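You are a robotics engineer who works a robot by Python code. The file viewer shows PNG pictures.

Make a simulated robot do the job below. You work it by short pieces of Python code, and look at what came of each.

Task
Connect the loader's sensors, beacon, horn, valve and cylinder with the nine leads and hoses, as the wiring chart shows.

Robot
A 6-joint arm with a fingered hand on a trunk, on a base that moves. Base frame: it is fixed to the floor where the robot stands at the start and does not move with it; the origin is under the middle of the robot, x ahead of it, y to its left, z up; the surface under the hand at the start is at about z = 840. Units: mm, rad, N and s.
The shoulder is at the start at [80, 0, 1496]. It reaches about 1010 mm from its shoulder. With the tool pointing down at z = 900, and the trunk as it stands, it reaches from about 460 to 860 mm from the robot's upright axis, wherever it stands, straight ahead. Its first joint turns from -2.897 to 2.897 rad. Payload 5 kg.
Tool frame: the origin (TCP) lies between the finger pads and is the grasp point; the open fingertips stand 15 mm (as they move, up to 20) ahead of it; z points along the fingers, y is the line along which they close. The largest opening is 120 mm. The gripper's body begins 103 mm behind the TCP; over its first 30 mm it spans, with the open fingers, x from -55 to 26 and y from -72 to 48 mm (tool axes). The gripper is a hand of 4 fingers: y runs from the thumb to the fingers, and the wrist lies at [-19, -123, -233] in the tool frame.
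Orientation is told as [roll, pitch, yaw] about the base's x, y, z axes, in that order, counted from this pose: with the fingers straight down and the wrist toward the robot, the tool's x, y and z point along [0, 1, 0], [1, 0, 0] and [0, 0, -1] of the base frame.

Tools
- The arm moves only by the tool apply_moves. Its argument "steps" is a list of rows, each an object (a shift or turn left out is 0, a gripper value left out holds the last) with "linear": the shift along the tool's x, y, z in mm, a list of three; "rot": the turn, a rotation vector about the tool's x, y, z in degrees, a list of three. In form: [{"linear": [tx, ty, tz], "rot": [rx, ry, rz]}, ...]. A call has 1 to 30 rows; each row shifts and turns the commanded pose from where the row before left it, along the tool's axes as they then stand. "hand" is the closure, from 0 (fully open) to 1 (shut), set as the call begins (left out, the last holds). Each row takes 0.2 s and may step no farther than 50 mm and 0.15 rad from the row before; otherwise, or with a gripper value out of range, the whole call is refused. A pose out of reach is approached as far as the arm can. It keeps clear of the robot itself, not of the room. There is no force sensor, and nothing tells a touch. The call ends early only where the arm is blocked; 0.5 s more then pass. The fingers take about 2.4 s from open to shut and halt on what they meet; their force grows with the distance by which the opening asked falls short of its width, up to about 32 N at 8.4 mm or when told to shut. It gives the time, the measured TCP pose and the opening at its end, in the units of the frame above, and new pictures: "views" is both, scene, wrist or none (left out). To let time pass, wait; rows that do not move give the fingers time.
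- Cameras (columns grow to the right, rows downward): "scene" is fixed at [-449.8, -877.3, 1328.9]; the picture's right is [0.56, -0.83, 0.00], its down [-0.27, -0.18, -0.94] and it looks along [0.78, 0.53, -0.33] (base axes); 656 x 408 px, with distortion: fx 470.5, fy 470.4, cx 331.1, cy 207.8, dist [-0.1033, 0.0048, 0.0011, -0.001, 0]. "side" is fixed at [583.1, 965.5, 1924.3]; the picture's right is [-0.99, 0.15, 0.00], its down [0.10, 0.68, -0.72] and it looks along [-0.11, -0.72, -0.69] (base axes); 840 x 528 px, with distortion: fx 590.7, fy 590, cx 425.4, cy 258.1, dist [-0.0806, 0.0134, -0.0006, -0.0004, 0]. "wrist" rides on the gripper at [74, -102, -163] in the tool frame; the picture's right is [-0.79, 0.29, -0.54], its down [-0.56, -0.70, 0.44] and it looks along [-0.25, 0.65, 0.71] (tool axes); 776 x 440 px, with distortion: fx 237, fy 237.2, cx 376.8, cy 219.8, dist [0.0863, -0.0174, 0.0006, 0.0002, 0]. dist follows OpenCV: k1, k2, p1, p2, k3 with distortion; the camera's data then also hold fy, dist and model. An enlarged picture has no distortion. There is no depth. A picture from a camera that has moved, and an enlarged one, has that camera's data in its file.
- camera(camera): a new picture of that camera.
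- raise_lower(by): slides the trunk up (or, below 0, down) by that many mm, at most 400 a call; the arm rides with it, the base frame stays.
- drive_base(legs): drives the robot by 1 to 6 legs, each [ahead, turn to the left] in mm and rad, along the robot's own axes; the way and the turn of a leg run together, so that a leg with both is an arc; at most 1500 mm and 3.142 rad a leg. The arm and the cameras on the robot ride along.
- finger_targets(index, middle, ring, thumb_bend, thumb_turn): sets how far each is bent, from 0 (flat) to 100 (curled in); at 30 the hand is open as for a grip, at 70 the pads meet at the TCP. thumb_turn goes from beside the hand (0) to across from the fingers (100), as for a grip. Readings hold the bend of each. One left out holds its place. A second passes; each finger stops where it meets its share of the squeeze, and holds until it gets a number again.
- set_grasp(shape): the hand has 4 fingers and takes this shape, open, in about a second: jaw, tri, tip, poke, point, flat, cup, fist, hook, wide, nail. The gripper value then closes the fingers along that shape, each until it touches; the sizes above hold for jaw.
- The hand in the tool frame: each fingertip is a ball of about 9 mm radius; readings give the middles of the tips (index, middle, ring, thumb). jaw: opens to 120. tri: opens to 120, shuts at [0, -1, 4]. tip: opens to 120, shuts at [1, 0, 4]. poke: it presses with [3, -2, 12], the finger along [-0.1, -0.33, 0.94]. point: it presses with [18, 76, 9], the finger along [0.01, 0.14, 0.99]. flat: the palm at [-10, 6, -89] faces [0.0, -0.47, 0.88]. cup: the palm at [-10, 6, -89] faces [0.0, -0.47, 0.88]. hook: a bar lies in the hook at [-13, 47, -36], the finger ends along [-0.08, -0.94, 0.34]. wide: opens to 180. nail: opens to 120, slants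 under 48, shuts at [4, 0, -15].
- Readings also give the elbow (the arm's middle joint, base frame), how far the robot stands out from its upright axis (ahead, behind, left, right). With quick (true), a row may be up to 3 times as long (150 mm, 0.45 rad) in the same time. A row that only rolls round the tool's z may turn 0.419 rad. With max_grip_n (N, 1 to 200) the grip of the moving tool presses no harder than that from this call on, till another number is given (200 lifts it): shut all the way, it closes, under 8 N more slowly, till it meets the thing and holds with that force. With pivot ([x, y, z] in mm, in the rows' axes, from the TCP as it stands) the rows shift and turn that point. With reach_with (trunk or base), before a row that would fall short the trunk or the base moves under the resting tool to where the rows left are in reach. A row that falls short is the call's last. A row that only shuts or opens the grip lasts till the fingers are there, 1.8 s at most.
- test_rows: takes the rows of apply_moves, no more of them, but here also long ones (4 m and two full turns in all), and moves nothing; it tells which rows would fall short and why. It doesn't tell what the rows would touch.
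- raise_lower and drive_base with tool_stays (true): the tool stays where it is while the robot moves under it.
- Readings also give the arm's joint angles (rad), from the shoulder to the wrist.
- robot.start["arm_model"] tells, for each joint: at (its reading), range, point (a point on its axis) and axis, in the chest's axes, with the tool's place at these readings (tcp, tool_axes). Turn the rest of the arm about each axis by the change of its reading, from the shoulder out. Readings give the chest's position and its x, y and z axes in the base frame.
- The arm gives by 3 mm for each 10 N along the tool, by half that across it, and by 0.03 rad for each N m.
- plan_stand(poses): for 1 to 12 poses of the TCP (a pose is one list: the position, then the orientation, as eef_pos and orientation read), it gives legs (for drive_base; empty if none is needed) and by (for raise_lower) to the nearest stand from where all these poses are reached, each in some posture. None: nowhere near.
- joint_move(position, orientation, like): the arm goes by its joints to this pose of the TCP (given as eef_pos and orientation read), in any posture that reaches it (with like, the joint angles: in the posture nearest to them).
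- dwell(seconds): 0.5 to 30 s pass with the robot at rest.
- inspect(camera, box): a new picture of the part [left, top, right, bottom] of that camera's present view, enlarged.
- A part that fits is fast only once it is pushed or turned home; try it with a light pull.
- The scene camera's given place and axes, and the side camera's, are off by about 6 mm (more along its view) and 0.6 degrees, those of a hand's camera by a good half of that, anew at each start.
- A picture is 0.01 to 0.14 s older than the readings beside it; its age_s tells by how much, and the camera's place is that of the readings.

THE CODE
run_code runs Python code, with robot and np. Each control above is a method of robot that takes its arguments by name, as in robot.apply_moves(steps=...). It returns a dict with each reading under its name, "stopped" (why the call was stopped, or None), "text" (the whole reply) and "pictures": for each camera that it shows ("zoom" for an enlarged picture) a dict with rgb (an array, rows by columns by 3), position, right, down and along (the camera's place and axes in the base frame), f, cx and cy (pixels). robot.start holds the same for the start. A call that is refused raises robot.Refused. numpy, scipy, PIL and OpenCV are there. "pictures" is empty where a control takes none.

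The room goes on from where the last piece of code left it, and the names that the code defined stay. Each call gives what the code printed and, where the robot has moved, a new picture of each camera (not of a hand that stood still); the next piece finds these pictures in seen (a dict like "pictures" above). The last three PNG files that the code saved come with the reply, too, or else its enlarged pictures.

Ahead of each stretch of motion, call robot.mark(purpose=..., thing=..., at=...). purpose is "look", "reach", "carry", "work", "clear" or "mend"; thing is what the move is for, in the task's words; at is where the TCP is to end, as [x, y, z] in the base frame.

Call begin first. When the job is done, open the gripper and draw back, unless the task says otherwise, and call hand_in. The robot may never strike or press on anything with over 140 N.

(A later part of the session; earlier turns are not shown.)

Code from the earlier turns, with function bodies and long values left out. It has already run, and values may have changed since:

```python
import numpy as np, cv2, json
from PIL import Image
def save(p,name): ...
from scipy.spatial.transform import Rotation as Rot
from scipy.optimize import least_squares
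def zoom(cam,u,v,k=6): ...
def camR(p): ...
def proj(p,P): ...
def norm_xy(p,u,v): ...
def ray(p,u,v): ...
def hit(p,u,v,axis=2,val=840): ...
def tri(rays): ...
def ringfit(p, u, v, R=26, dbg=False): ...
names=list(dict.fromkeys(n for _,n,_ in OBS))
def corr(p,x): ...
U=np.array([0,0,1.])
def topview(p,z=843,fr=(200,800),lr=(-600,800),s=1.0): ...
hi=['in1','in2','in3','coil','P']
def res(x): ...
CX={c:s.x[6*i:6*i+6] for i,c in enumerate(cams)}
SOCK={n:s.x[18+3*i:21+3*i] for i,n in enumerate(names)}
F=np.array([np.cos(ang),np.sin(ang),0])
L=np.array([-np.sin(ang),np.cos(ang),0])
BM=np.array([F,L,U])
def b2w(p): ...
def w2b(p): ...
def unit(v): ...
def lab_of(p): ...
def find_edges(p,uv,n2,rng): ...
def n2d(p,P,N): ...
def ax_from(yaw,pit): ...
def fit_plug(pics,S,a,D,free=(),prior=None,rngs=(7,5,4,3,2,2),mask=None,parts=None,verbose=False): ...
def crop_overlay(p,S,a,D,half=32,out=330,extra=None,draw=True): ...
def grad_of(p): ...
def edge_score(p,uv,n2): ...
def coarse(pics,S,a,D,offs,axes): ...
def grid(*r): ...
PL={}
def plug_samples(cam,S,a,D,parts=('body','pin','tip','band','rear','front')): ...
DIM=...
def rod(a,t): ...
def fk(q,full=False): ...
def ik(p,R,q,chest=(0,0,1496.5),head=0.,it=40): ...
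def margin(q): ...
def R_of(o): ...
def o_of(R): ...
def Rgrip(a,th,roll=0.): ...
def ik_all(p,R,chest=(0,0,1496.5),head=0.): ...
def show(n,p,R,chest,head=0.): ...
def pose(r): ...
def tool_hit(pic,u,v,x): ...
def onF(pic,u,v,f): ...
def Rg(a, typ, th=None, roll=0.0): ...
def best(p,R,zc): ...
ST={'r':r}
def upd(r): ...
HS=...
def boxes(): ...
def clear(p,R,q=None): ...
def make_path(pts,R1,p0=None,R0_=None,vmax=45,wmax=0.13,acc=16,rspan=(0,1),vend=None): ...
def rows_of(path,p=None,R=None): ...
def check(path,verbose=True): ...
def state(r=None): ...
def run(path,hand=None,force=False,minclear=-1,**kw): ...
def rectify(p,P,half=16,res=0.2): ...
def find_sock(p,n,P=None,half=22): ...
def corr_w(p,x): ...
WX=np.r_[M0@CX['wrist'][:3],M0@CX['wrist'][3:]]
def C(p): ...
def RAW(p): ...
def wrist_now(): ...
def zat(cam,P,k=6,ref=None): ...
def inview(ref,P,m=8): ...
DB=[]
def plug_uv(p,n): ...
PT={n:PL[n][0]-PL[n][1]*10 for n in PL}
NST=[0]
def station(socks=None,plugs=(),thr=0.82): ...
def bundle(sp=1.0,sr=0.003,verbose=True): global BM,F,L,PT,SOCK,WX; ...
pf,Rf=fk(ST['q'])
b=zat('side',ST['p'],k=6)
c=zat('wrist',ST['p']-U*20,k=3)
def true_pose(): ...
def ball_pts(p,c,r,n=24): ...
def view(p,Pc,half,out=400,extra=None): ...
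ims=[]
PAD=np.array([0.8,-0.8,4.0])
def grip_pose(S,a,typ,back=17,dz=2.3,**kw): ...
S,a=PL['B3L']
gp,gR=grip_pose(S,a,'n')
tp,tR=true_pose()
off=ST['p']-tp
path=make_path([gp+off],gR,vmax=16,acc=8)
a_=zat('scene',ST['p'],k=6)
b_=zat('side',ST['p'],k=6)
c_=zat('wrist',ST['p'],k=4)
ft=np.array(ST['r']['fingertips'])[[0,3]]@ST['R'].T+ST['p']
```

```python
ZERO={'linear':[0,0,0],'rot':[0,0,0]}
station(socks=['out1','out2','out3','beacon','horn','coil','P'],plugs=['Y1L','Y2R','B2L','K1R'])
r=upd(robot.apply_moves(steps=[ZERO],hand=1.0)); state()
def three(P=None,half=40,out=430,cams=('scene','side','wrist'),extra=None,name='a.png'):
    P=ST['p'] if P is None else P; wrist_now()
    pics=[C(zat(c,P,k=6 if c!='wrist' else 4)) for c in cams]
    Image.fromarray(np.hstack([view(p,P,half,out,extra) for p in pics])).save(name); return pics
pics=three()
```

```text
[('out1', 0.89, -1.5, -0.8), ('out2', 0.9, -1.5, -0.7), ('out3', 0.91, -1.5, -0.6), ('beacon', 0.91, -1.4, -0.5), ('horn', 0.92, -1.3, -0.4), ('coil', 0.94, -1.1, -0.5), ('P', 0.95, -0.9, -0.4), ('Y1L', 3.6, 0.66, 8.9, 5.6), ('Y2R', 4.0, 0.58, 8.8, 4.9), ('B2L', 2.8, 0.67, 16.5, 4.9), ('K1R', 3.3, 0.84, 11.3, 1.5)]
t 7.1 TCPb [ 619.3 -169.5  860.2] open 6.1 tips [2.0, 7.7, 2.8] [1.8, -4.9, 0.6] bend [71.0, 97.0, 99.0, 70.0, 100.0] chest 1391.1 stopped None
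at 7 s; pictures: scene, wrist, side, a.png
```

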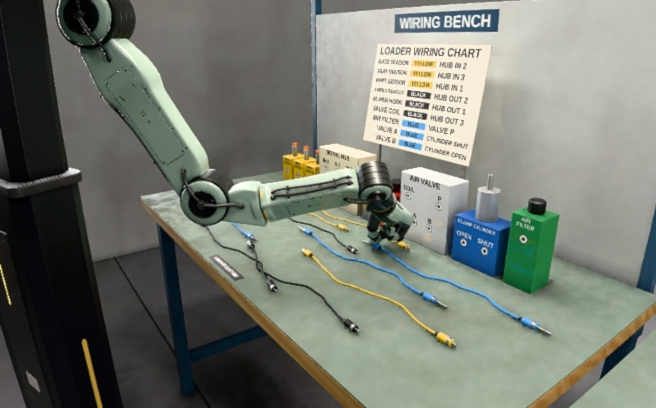

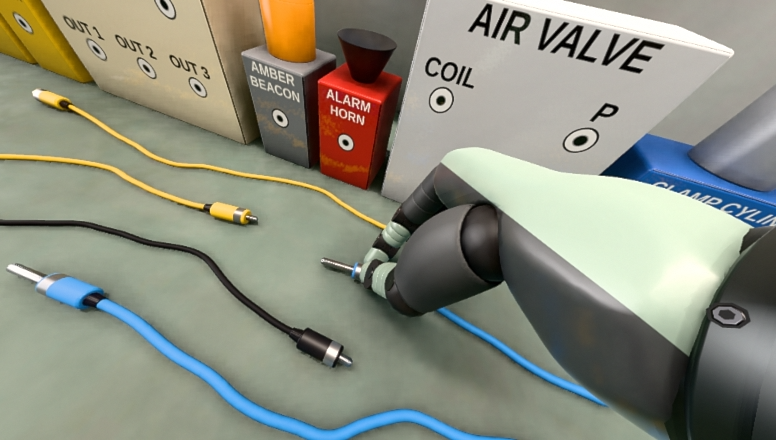

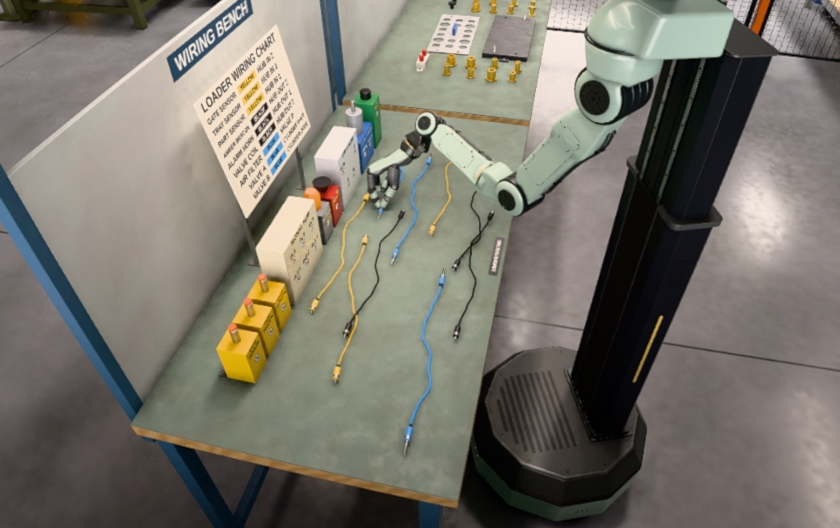

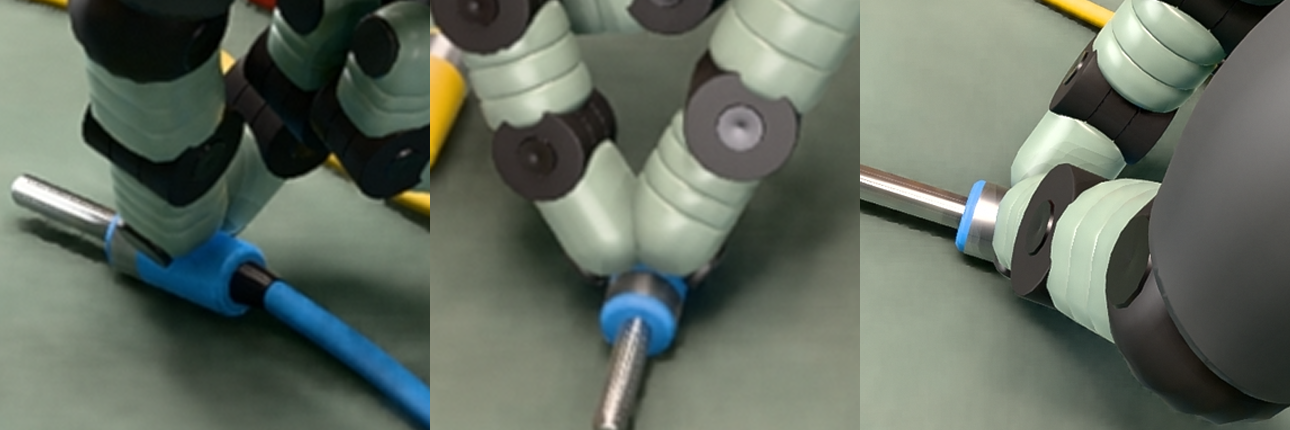

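```python
bundle()
ft0=ft.copy()
ims=[view(p,ft0.mean(0),32,430,np.vstack([ball_pts(p,f,9) for f in ft0])) for p in (C(a_),C(b_),C(c_))]
ft1=np.array(ST['r']['fingertips'])[[0,3]]@ST['R'].T+ST['p']
ims2=[view(p,ft0.mean(0),32,430,np.vstack([ball_pts(p,f,9) for f in ft1])) for p in [C(RAW(q)|{'rgb':q['rgb']}) for q in pics]]
Image.fromarray(np.vstack([np.hstack(ims),np.hstack(ims2)])).save('a.png')
print(w2b(ft0),w2b(ft1)); print(ST['r']['text'])
```

```text
cost 51.7 n 357 angle -21.223
scene [-3.5 -0.1  1.2] [ 0.05  0.03 -0.83]
side [-1.4 -1.3  0.4] [-0.06 -0.25  0.06]
wrist [-0.1 -0.   1.2] [ 0.14 -0.18 -0.23]
st 0 [ 1.47 -0.06 -0.24] [-0.03 -0.05  0.03]
st 1 [-0.61  0.01 -0.04] [-0.04  0.06  0.12]
st 2 [-0.35 -0.51 -0.38] [ 0.04 -0.06  0.06]
st 3 [-0.25  0.76  0.55] [ 0.03  0.04 -0.04]
out2 [721.78 139.56 897.13] gate-shut 857.43 out1-3 119.52 dz 64.8 plug z 849.11
[[ 636.23481044 -163.94428368  852.50437928]
 [ 598.47151402 -167.91858801  852.33600845]] [[ 626.93577221 -166.17120429  858.54981494]
 [ 614.38286736 -167.81334552  860.38501301]]
t: 7.1
eef_pos: [516.0, -382.2, 860.2]
orientation: [0.435, -0.006, -0.328]
opening: 6.1
shape: tip
bend: [71.0, 97.0, 99.0, 70.0, 100.0]
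fingertips: [[2.0, 7.7, 2.8], [-10.8, -4.9, -63.2], [-32.6, -8.4, -72.3], [1.8, -4.9, 0.6]]
joint angles: [1.011, 0.393, 0.0, 1.388, 0.702, -1.47, -0.496]
elbow: [181.3, -162.6, 1027.7]
joints allow a turn about the tool's z of: [2.094, -1.047]
trunk travel left (down, up): [-669.0, 171.0]
robot x, y, heading: [0.1, 0.5, 0.001]
stands out: [557.0, 296.0, 338.0, 508.0]
chest position: [-1.0, -0.2, 1391.1]
chest axes: [[1.0, 0.0, 0.0008], [0.0, 1.0, -0.0005], [-0.0008, 0.0005, 1.0]]
at 7 s; pictures: a.png
```

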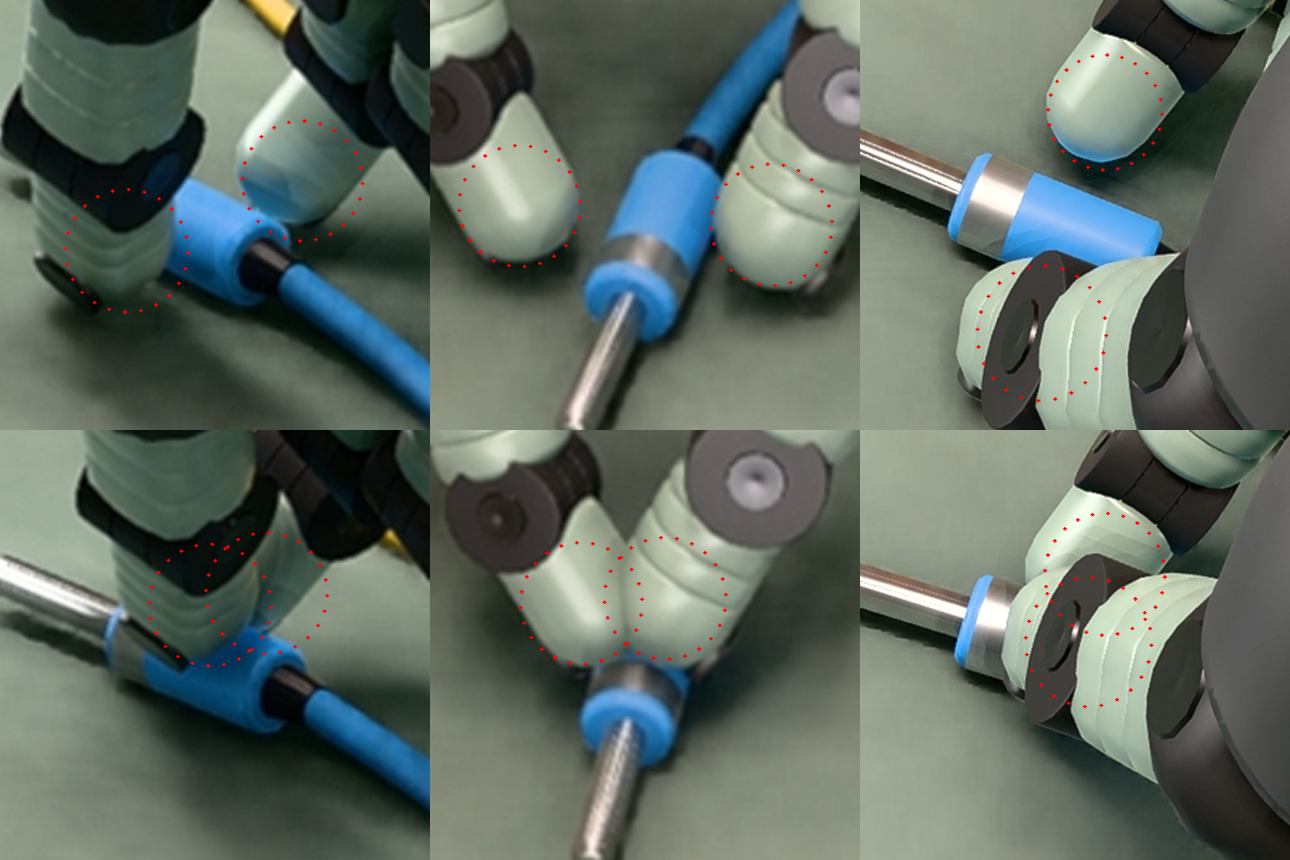

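```python
def shift_rows(*vs):
    return [{'linear':[round(float(x),3) for x in ST['R'].T@b2w(v)],'rot':[0,0,0]} for v in vs]
robot.mark(purpose='mend',thing='plug of a blue hose',at=list(map(float,gp-U*4)))
r=upd(robot.apply_moves(steps=[ZERO]+shift_rows([-1.2,-1.5,-4.0]),hand=0.83)); state()
print(r['chest axes'],r['orientation'])
pics=three(P=ST['p']-U*3,half=32)
```

```text
t 8.6 TCPb [ 618.4 -169.6  855.4] open 22.1 tips [1.5, 20.1, 4.4] [1.8, -20.9, 3.5] bend [62.0, 93.0, 95.0, 63.0, 100.0] chest 1391.1 stopped None
[[1.0, 0.0, 0.0006], [0.0, 1.0, -0.0003], [-0.0006, 0.0003, 1.0]] [0.434, 0.001, -0.326]
at 9 s; pictures: scene, wrist, side, a.png
```

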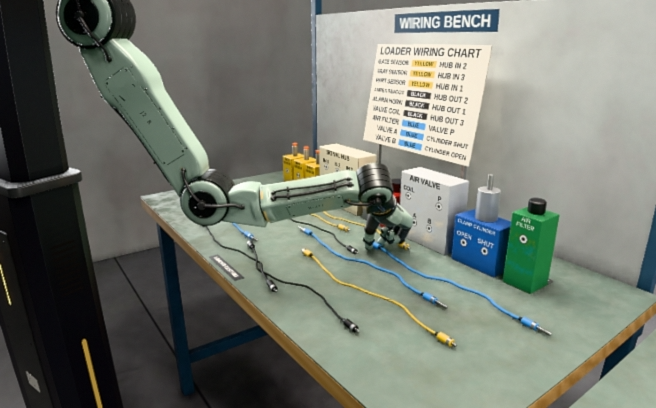

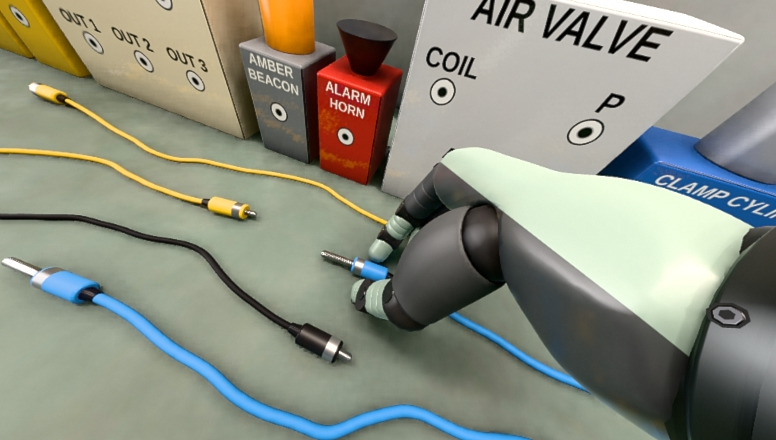

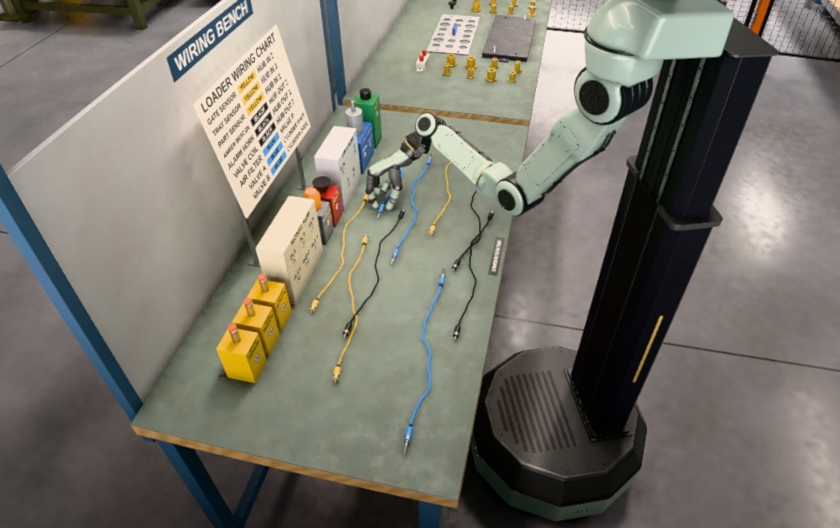

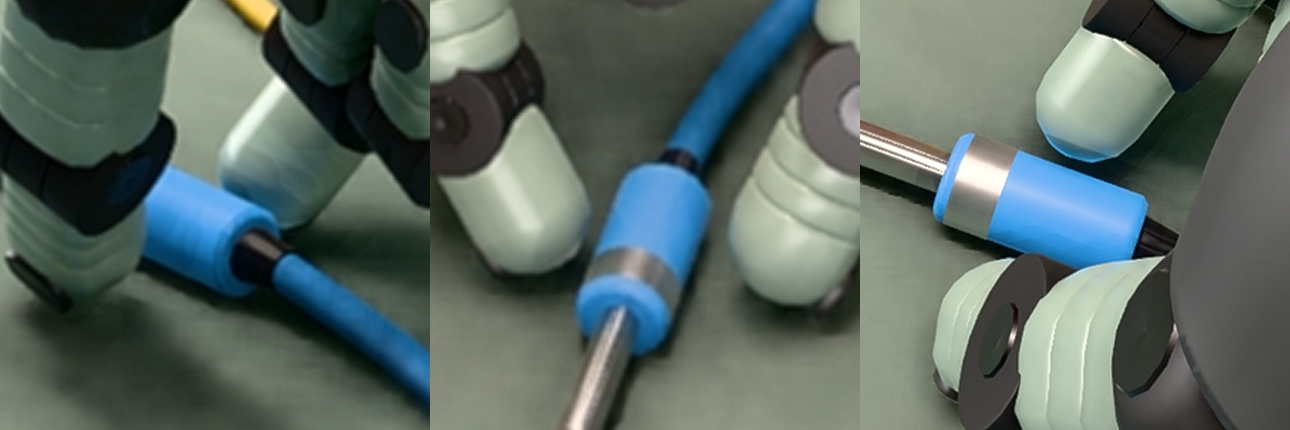

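```python
r=upd(robot.apply_moves(steps=shift_rows([2.0,0,2.8])+[ZERO]*4,hand=1.0,max_grip_n=7)); state()
print(r['chest axes'],r['orientation'])
pics=three(P=ST['p']-U*3,half=32)
```

```text
t 10.1 TCPb [ 618.2 -170.3  855.7] open 8.7 tips [1.5, 11.4, 5.2] [1.4, -15.0, 3.1] bend [68.0, 96.0, 98.0, 67.0, 100.0] chest 1391.2 stopped None
[[1.0, 0.0, 0.0004], [0.0, 1.0, -0.0002], [-0.0004, 0.0002, 1.0]] [0.434, 0.001, -0.326]
at 10 s; pictures: scene, wrist, side, a.png
```

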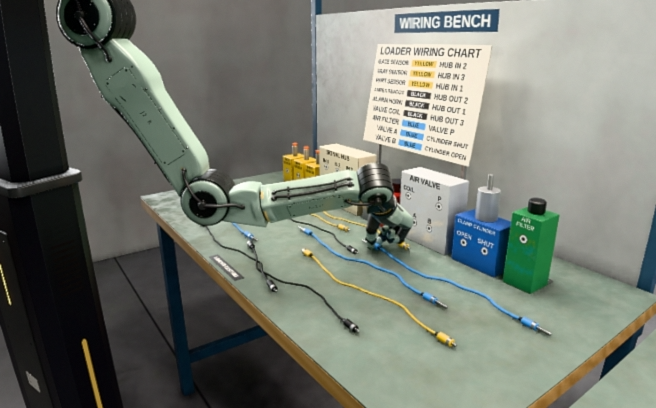

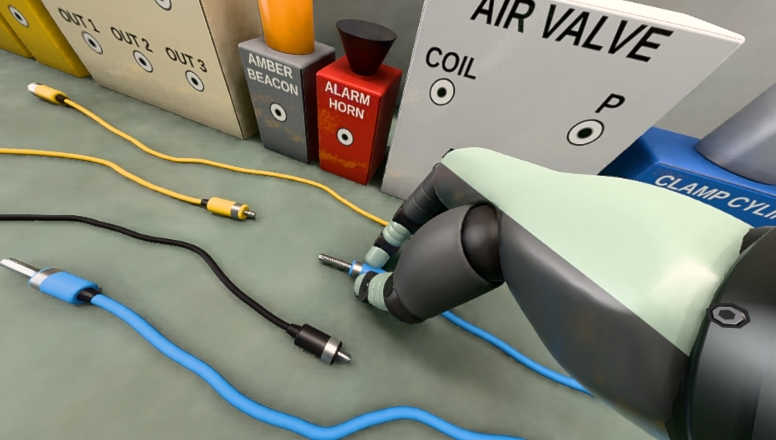

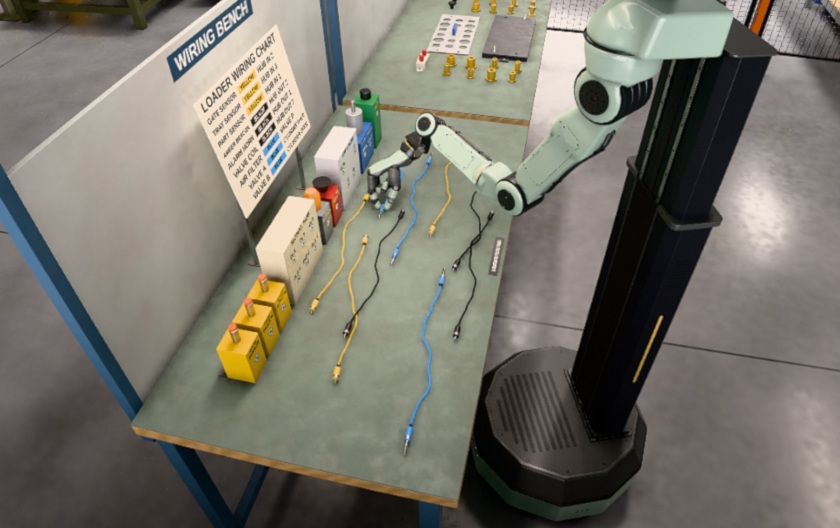

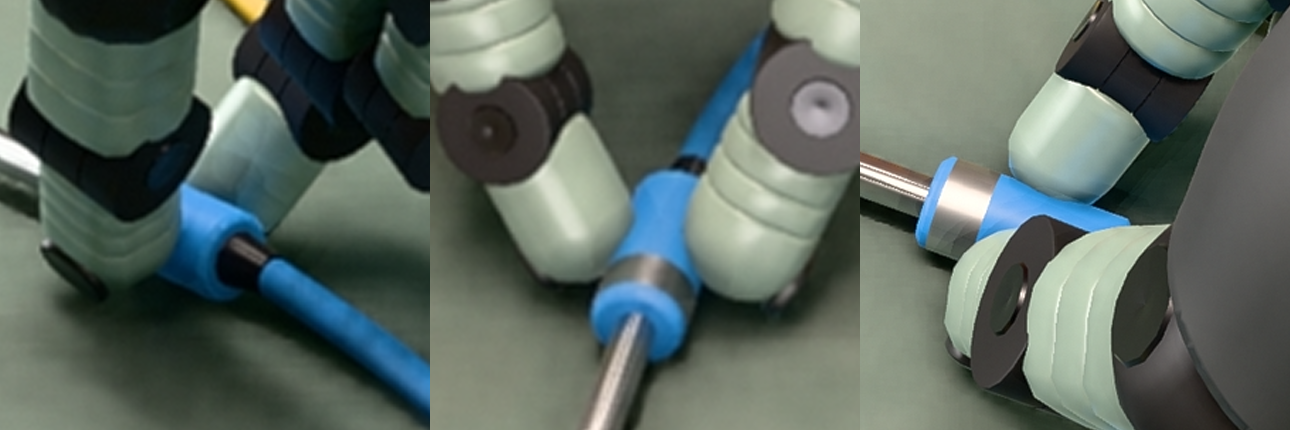

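```python
r=upd(robot.apply_moves(steps=[ZERO]+shift_rows([0,0,12],[0,0,22]),hand=0.8)); state()
r=upd(robot.set_grasp(shape='nail')); print(r['text'])
r=upd(robot.apply_moves(steps=[ZERO],hand=0.79)); state(); print(r['fingertips'])
pics=three(P=ST['p']+U*15,half=65)
```

```text
t 12.0 TCPb [ 619.4 -170.7  888.4] open 23.5 tips [1.5, 20.2, 5.7] [0.5, -21.8, 3.4] bend [61.0, 93.0, 95.0, 62.0, 100.0] chest 1391.1 stopped None
t: 12.9
eef_pos: [515.9, -383.2, 888.8]
orientation: [0.435, 0.0, -0.327]
opening: 111.3
shape: nail
bend: [32.0, 93.0, 95.0, 33.0, 98.0]
fingertips: [[-0.4, 62.9, 5.1], [-12.0, -4.3, -55.7], [-32.9, -8.4, -66.1], [0.4, -68.2, 2.6]]
joint angles: [1.014, 0.405, 0.0, 1.457, 0.696, -1.536, -0.445]
elbow: [185.2, -168.1, 1029.5]
trunk travel left (down, up): [-669.0, 171.0]
robot x, y, heading: [0.1, 0.5, 0.001]
stands out: [590.0, 296.0, 338.0, 510.0]
chest position: [0.6, -0.7, 1391.2]
chest axes: [[1.0, 0.0, 0.0], [0.0, 1.0, 0.0001], [0.0, -0.0001, 1.0]]
t 15.6 TCPb [ 619.7 -170.6  888.7] open 25.0 tips [4.5, 20.2, -14.7] [2.3, -22.8, -16.5] bend [72.0, 93.0, 95.0, 48.0, 100.0] chest 1391.2 stopped None
[[4.5, 20.2, -14.7], [-11.9, -5.0, -57.5], [-32.9, -8.4, -66.1], [2.3, -22.8, -16.5]]
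at 16 s; pictures: scene, wrist, side, a.png
```

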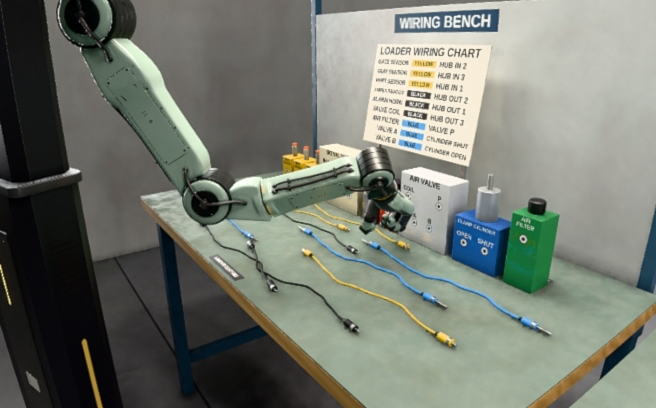

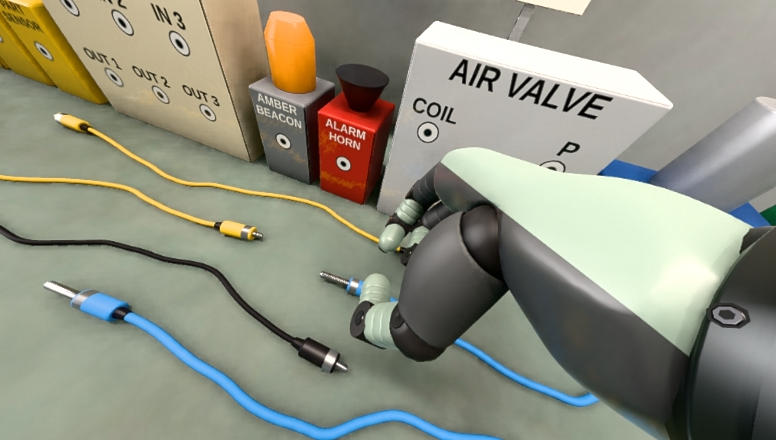

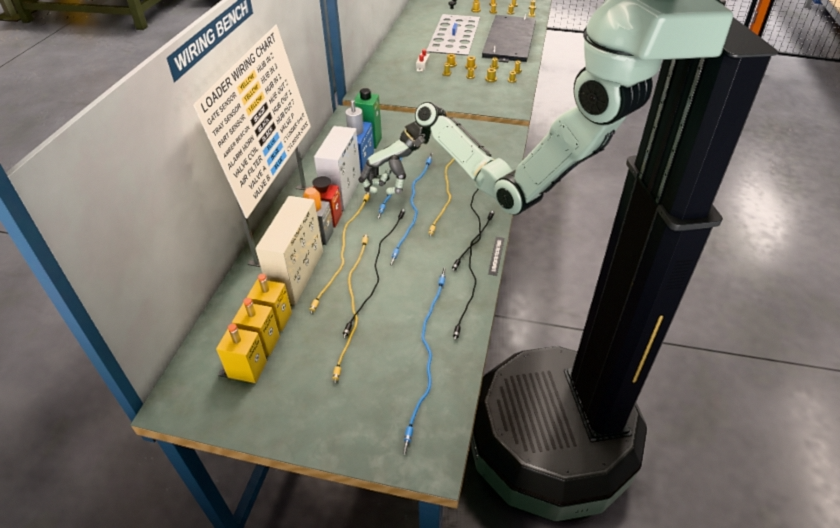

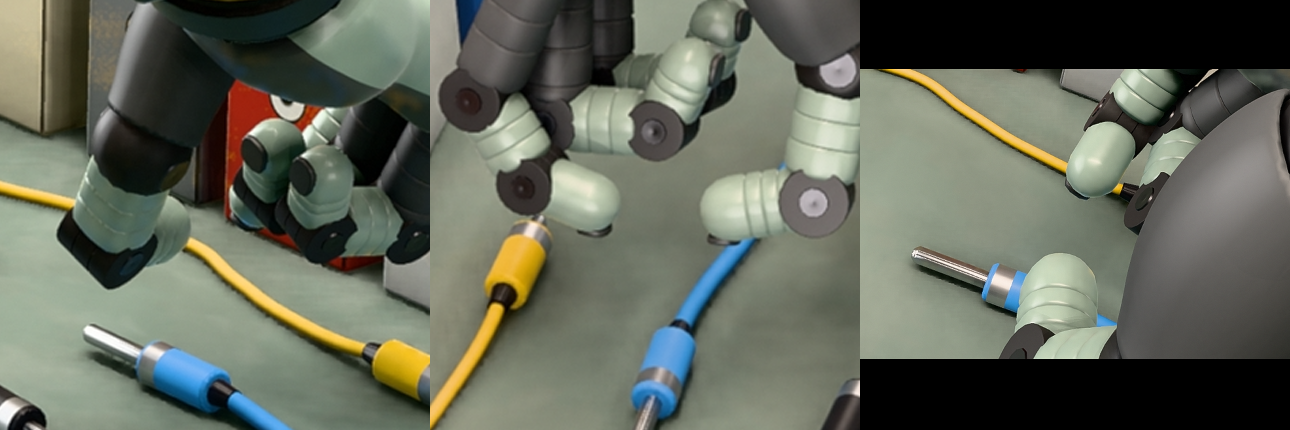

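```python
TZ=842.1
def locate(n,S=None,a=None,span=6,dang=12,cams=('side','scene'),step=.7,dstep=2,show=True,zs=(0,)):
    S=PL[n][0] if S is None else S; a=PL[n][1] if a is None else a; D=DIM[n[0].lower()]
    S=np.array([S[0],S[1],TZ+7]); pics=[C(zat(c,S)) for c in cams]; y0=np.arctan2(a[1],a[0])
    g=np.arange(-span,span+.01,step)
    sc,S1,a1=coarse(pics,S,a,D,grid(g,g,np.array(zs,float)),[ax_from(y0+d,0) for d in np.radians(np.arange(-dang,dang+.1,dstep))])
    S2,a2,d,info=fit_plug(pics,S1,a1,D,rngs=(3,2,2),prior=lambda s,b:np.r_[(s[2]-S1[2])/1.0,b[2]/0.05])
    print(n,'score',round(float(sc),2),'S',w2b(S2).round(1),'dir %.1f pitch %.1f'%(np.degrees(np.arctan2(a2@L,a2@F)),np.degrees(np.arcsin(a2[2]))),'rms',info['rms'].round(2),info['n'])
    PL[n]=(S2,unit(a2*[1,1,0]))
    if show: Image.fromarray(np.hstack([crop_overlay(p,S2,a2,D,half=45,out=300) for p in pics])).save('loc.png')
    return PL[n]
S,a=locate('B3L')
HS[:9]=[[4.5,20,-15,9],[7,41,-23,12],[11,48,-48,13],[13,41,-73,13],[15,34,-98,15],[2.3,-23,-16.5,9],[2,-48,-20,12],[1,-52,-58,14],[0,-39,-104,22]]
PAD=np.array([3.5,-1.2,-15.6])
gp,gR=grip_pose(S,a,'n',back=19,dz=2.7,th=12)
print(w2b(gp))
path=make_path([gp+U*14,gp],gR,vmax=18,acc=8,rspan=(0,0.8))
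r=run(path,minclear=-3)
print(r['chest axes'], w2b(np.array(r['fingertips'])[[0,3]]@ST['R'].T+ST['p']))
pics=three(P=S-a*12,half=45)
```

```text
B3L score 7.25 S [ 613.8 -148.7  849.2] dir 94.8 pitch -0.1 rms 0.75 [75, 74]
[ 616.63147163 -167.74184301  835.93506141]
Traceback (most recent call last):
  File "code28", line 18, in <module>
    path=make_path([gp+U*14,gp],gR,vmax=18,acc=8,rspan=(0,0.8))
  File "code18", line 35, in make_path
    if isinstance(rspan,tuple) and isinstance(rspan[0],int) and rspan!=(0,1): rspan=(d[rspan[0]]/d[-1],d[rspan[1]]/d[-1])
                                                                                                       ~^^^^^^^^^^
IndexError: only integers, slices (`:`), ellipsis (`...`), numpy.newaxis (`None`) and integer or boolean arrays are valid indices
at 16 s; pictures: loc.png
```

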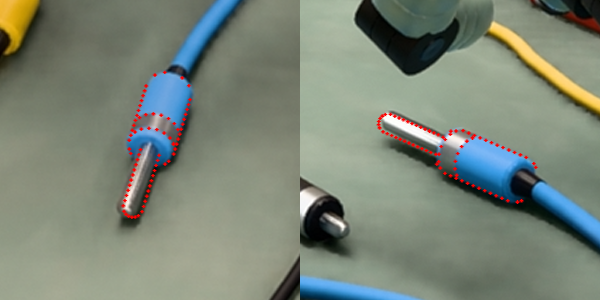

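```python
path=make_path([gp+U*14,gp],gR,vmax=18,acc=8,rspan=(0.,0.8))
r=run(path,minclear=-3)
print(r['chest axes'], w2b(np.array(r['fingertips'])[[0,3]]@ST['R'].T+ST['p']))
pics=three(P=S-a*12,half=45)
```

```text
5 rows; ik True margin 0.48 maxdq 0.08 clear [(0.1, 'table', 'itip'), (41.5, 'valve', 'iPIP'), (59.9, 'bh', 'iPIP')] qend [ 0.94  0.32  1.49  0.53 -1.39 -0.57]
err b [ 0.52  0.61 -0.54] rot deg b [-0.14 -0.01 -0.  ]
t 17.1 TCPb [ 617.2 -167.1  835.4] open 24.4 tips [4.1, 22.4, -14.1] [3.2, -21.9, -17.1] bend [72.0, 93.0, 95.0, 48.0, 100.0] chest 1391.2 stopped None
[[1.0, 0.0, 0.0], [0.0, 1.0, 0.0], [0.0, 0.0, 1.0]] [[ 639.38425048 -164.15005227  850.04164366]
 [ 595.36300513 -169.33291329  852.79262695]]
at 17 s; pictures: scene, wrist, side, a.png
```

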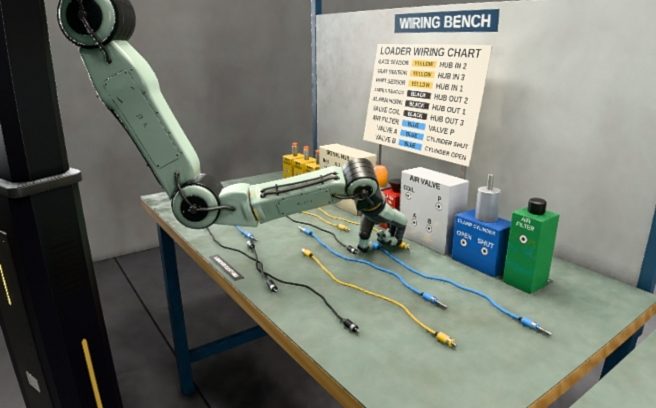

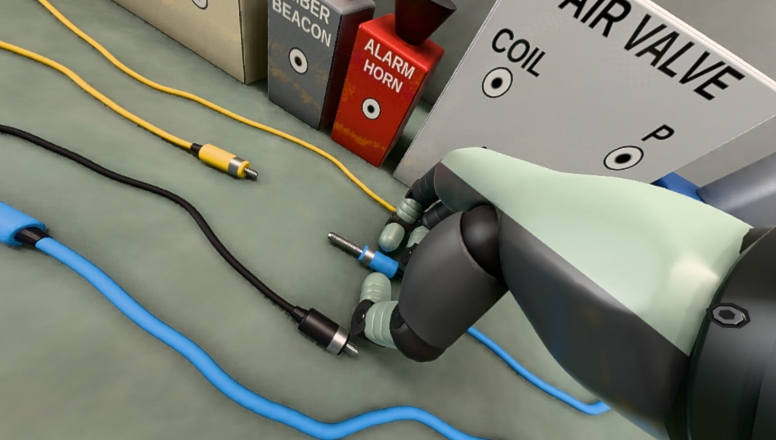

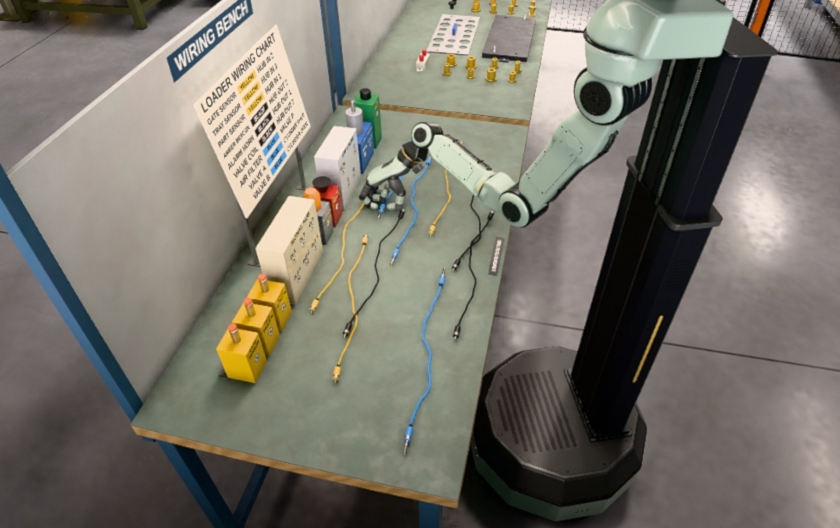

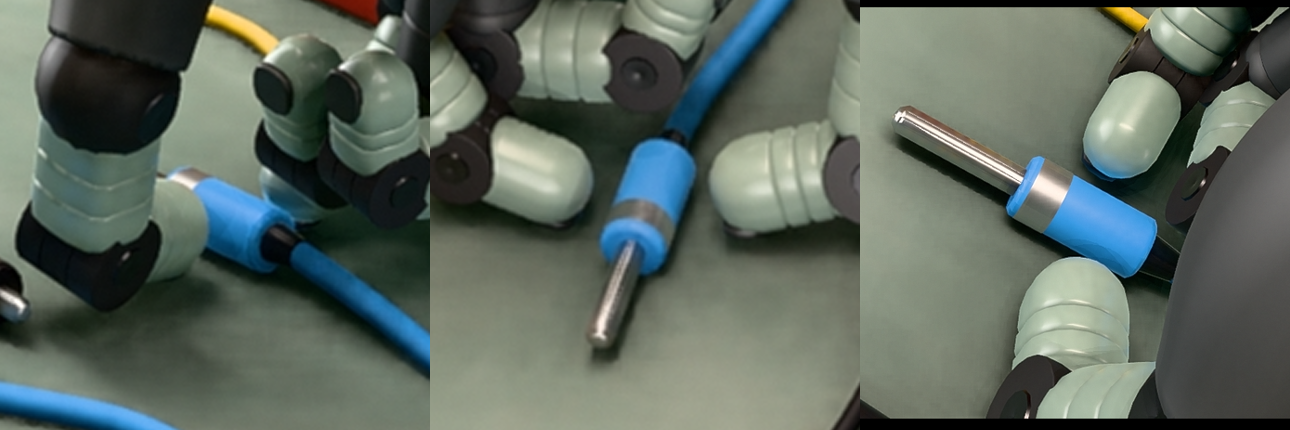

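```python
r=upd(robot.apply_moves(steps=shift_rows([0,0,-3.0]))); state()
print(r['chest axes'], w2b(np.array(r['fingertips'])[[0,3]]@ST['R'].T+ST['p']))
pics=three(P=S-a*12,half=35)
```

```text
t 17.5 TCPb [ 617.4 -167.7  833.5] open 24.8 tips [4.1, 22.4, -14.1] [3.2, -21.9, -17.1] bend [72.0, 93.0, 95.0, 48.0, 100.0] chest 1391.2 stopped None
[[1.0, 0.0, 0.0], [0.0, 1.0, 0.0001], [0.0, -0.0001, 1.0]] [[ 639.57222202 -164.71180341  848.18641435]
 [ 595.54558212 -169.89511542  850.8487922 ]]
at 17 s; pictures: scene, wrist, side, a.png
```

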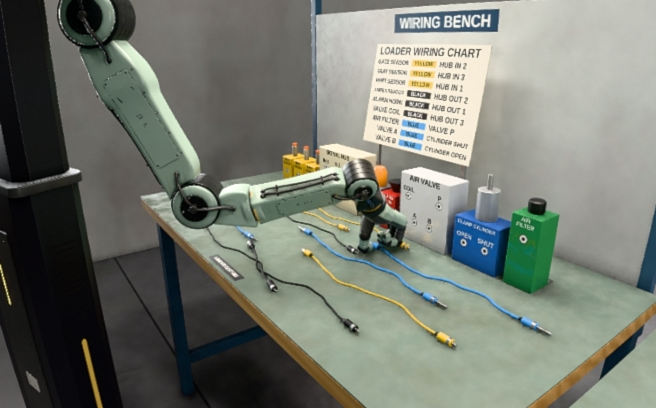

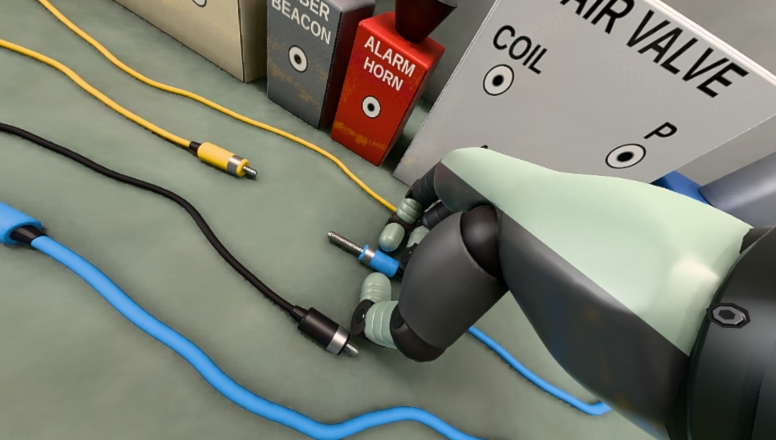

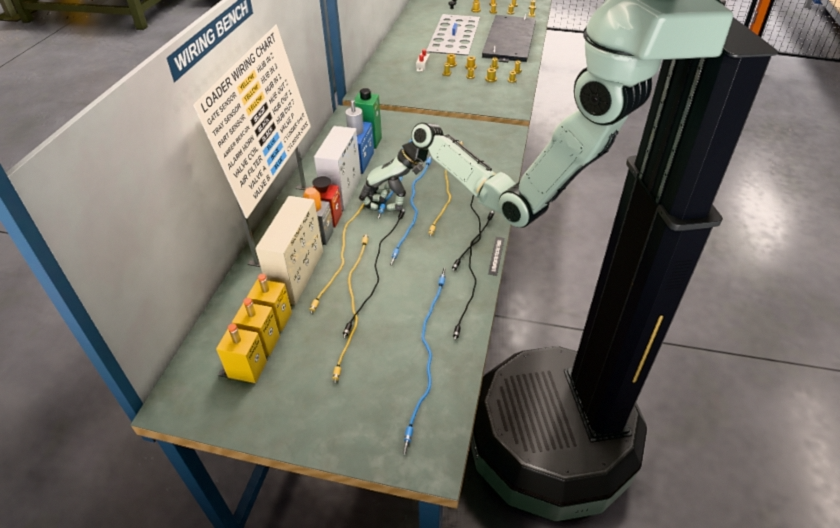

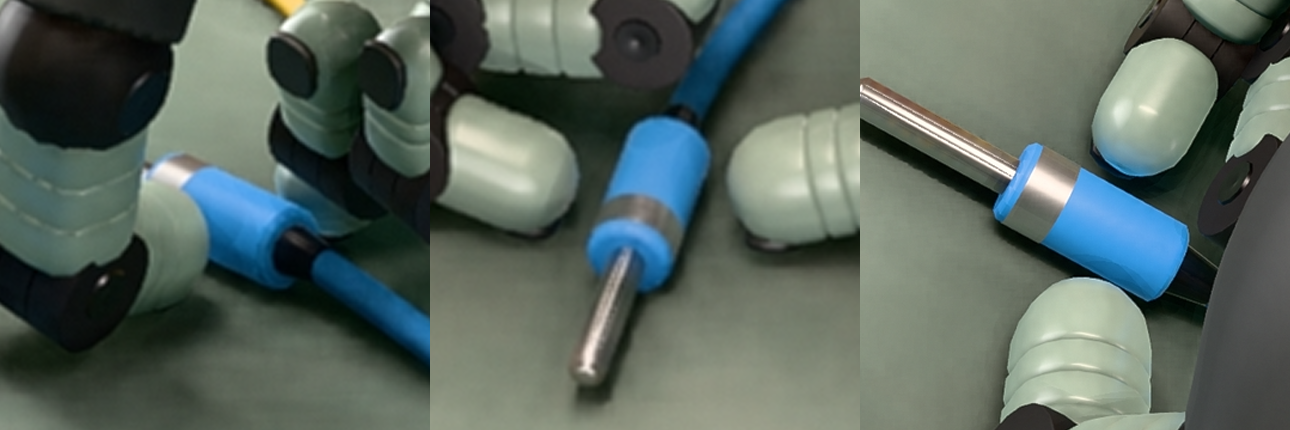

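```python
r=upd(robot.apply_moves(steps=[ZERO],hand=1.0,max_grip_n=8)); state()
print(r['chest axes'], w2b(np.array(r['fingertips'])[[0,3]]@ST['R'].T+ST['p']))
pics=three(P=S-a*12,half=35)
```

```text
t 19.0 TCPb [ 617.2 -167.2  832.9] open 9.0 tips [5.5, 10.5, -14.9] [2.8, -17.0, -17.0] bend [75.0, 96.0, 98.0, 48.0, 100.0] chest 1391.1 stopped None
[[1.0, 0.0, 0.0], [0.0, 1.0, 0.0001], [0.0, -0.0001, 1.0]] [[ 627.46399012 -164.06449738  848.6169091 ]
 [ 600.31593895 -169.42182699  850.11101   ]]
at 19 s; pictures: scene, wrist, side, a.png
```

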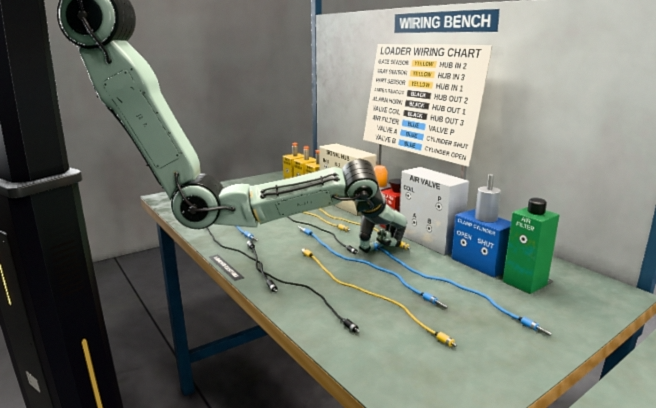

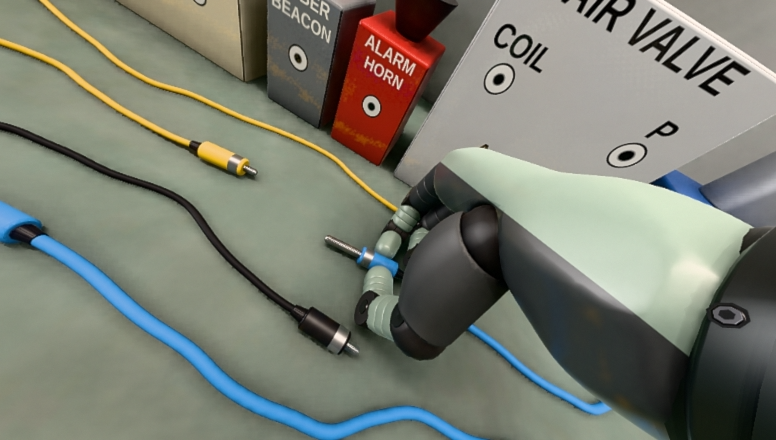

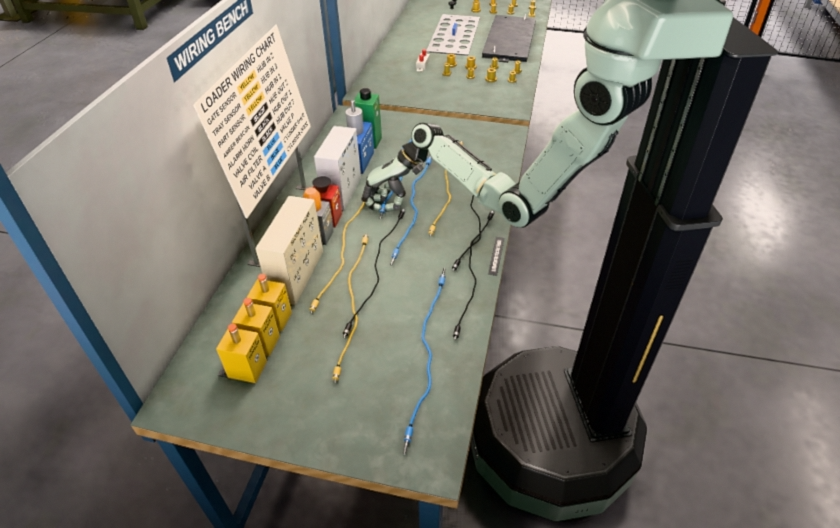

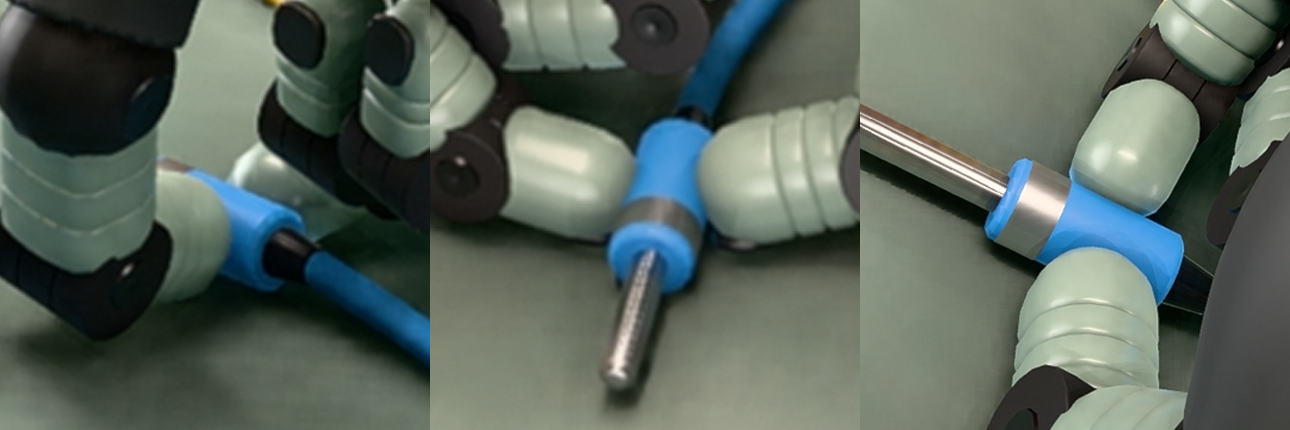

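```python
pics_table=pics
def hand_mask(tp,tR,tips=None):
    # occlusion test against rough capsules of the fingers
    t=np.array(ST['r']['fingertips']) if tips is None else tips
    i,th=t[0],t[3]; di=i-HS[0,:3]; dt=th-HS[5,:3]
    caps=[(i,HS[1,:3]+di*.9,10.3),(HS[1,:3]+di*.9,HS[2,:3]+di*.6,13),(HS[2,:3]+di*.6,HS[4,:3],14),(th,HS[6,:3]+dt*.9,10.8),(HS[6,:3]+dt*.9,HS[7,:3]+dt*.5,14),(HS[7,:3]+dt*.5,HS[8,:3],21),
          (HS[9,:3],HS[10,:3],13),(HS[11,:3],HS[12,:3],13),(HS[12,:3],HS[13,:3],14),(HS[9,:3],t[1],11),(HS[11,:3],t[2],11),(HS[14,:3],HS[17,:3],42)]
    caps=[(tR@a+tp,tR@b+tp,r) for a,b,r in caps]
    def mask(p,P):
        o=p['position']; ok=np.ones(len(P),bool); d=o-P; n=np.linalg.norm(d,axis=1); d=d/n[:,None]
        for a,b,r in caps:
            for c in np.linspace(a,b,8):
                s=np.clip(((c-P)*d).sum(1),0,n); ok&=np.linalg.norm(P+d*s[:,None]-c,axis=1)>r
        return ok
    return mask
def inhand(kind,S0,a0,cams=('scene','side','wrist'),pics=None,span=4,dang=12,name='a.png',half=40,free_w=True):
    """fit the held plug in the fixed cameras and the wrist camera; S0,a0 in the tool frame"""
    D=DIM[kind]; p,R=ST['p'],ST['R']; S=R@S0+p; a=R@a0
    if pics is None:
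        wrist_now(); pics=[C(zat(c,S,k=6 if c!='wrist' else 4)) for c in cams]
    mk=hand_mask(p,R)
    e1=unit(np.cross(a,U)); e2=np.cross(a,e1); g=np.arange(-span,span+.01,0.5); offs=grid(g,g,g); best=(-1,)
    G=S-a*18
    for d1 in np.radians(np.arange(-dang,dang+.1,3)):
      for d2 in np.radians(np.arange(-dang,dang+.1,3)):
        ax=unit(a+e1*d1+e2*d2); S1=G+ax*18; sc=0
        for q in pics:
            P,N,tg=plug_samples(q,S1,ax,D); m=mk(q,P)
            if m.sum()<8: continue
            uv,n2=n2d(q,P[m],N[m]); dd=proj(q,S1+offs)-proj(q,S1)
            sc=sc+edge_score(q,uv[None]+dd[:,None],n2[None])*np.sqrt(m.sum()/60)
        j=sc.argmax()
        if sc[j]>best[0]: best=(sc[j],S1+offs[j],ax)
    _,S1,a1=best
    S2,a2,d,info=fit_plug(pics,S1,a1,D,rngs=(3,2,2,1.5),mask=mk)
    ims=[]
    for q in pics:
        P,N,tg=plug_samples(q,S2,a2,D); ims.append(view(q,S2+a2*(D['Lp']-D['Lb'])/2,half,430,P[mk(q,P)] if mk(q,P).any() else None))
    Image.fromarray(np.hstack(ims)).save(name)
    St,at=R.T@(S2-p),R.T@a2
    print('in hand S',St.round(2),'pitch %.1f yaw %.1f'%(np.degrees(np.arctan2(at[2],at[0])),np.degrees(np.arcsin(at[1]))),'| world S',w2b(S2).round(2),'a',w2b(a2).round(3),'rms',info['rms'].round(2),info['n'],'sd',info['sd'][:3].round(2),np.degrees(info['sd'][3:5]).round(2))
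    return St,at,pics
St,at=ST['R'].T@(S-ST['p']),ST['R'].T@a
St,at,_=inhand('b',St,at,pics=pics_table,name='b.png')
robot.mark(purpose='carry',thing='blue hose plug to CYLINDER SHUT',at=list(map(float,SOCK['shut']-F*20)))
r=upd(robot.apply_moves(steps=shift_rows([0,0,6],[0,0,10],[0,0,14],[0,0,14],[0,0,8]))); state()
St,at,pics=inhand('b',St,at)
```

```text
in hand S [ 22.43  -5.42 -12.6 ] pitch 10.4 yaw -3.1 | world S [ 610.18 -148.41  849.88] a [-0.136  0.99   0.028] rms 0.79 [15, 61, 58] sd [0.05 0.06 0.09] [0.19 0.25]
t 20.3 TCPb [ 615.  -165.6  884.6] open 8.1 tips [5.5, 10.5, -14.9] [2.9, -16.2, -16.8] bend [75.0, 100.0, 100.0, 48.0, 100.0] chest 1391.2 stopped None
in hand S [ 22.43  -4.12 -12.51] pitch 6.0 yaw -5.3 | world S [ 609.23 -146.66  901.46] a [-0.172  0.98   0.103] rms 0.81 [16, 59, 60] sd [0.05 0.06 0.09] [0.21 0.26]
at 21 s; pictures: scene, wrist, side, b.png, a.png
```

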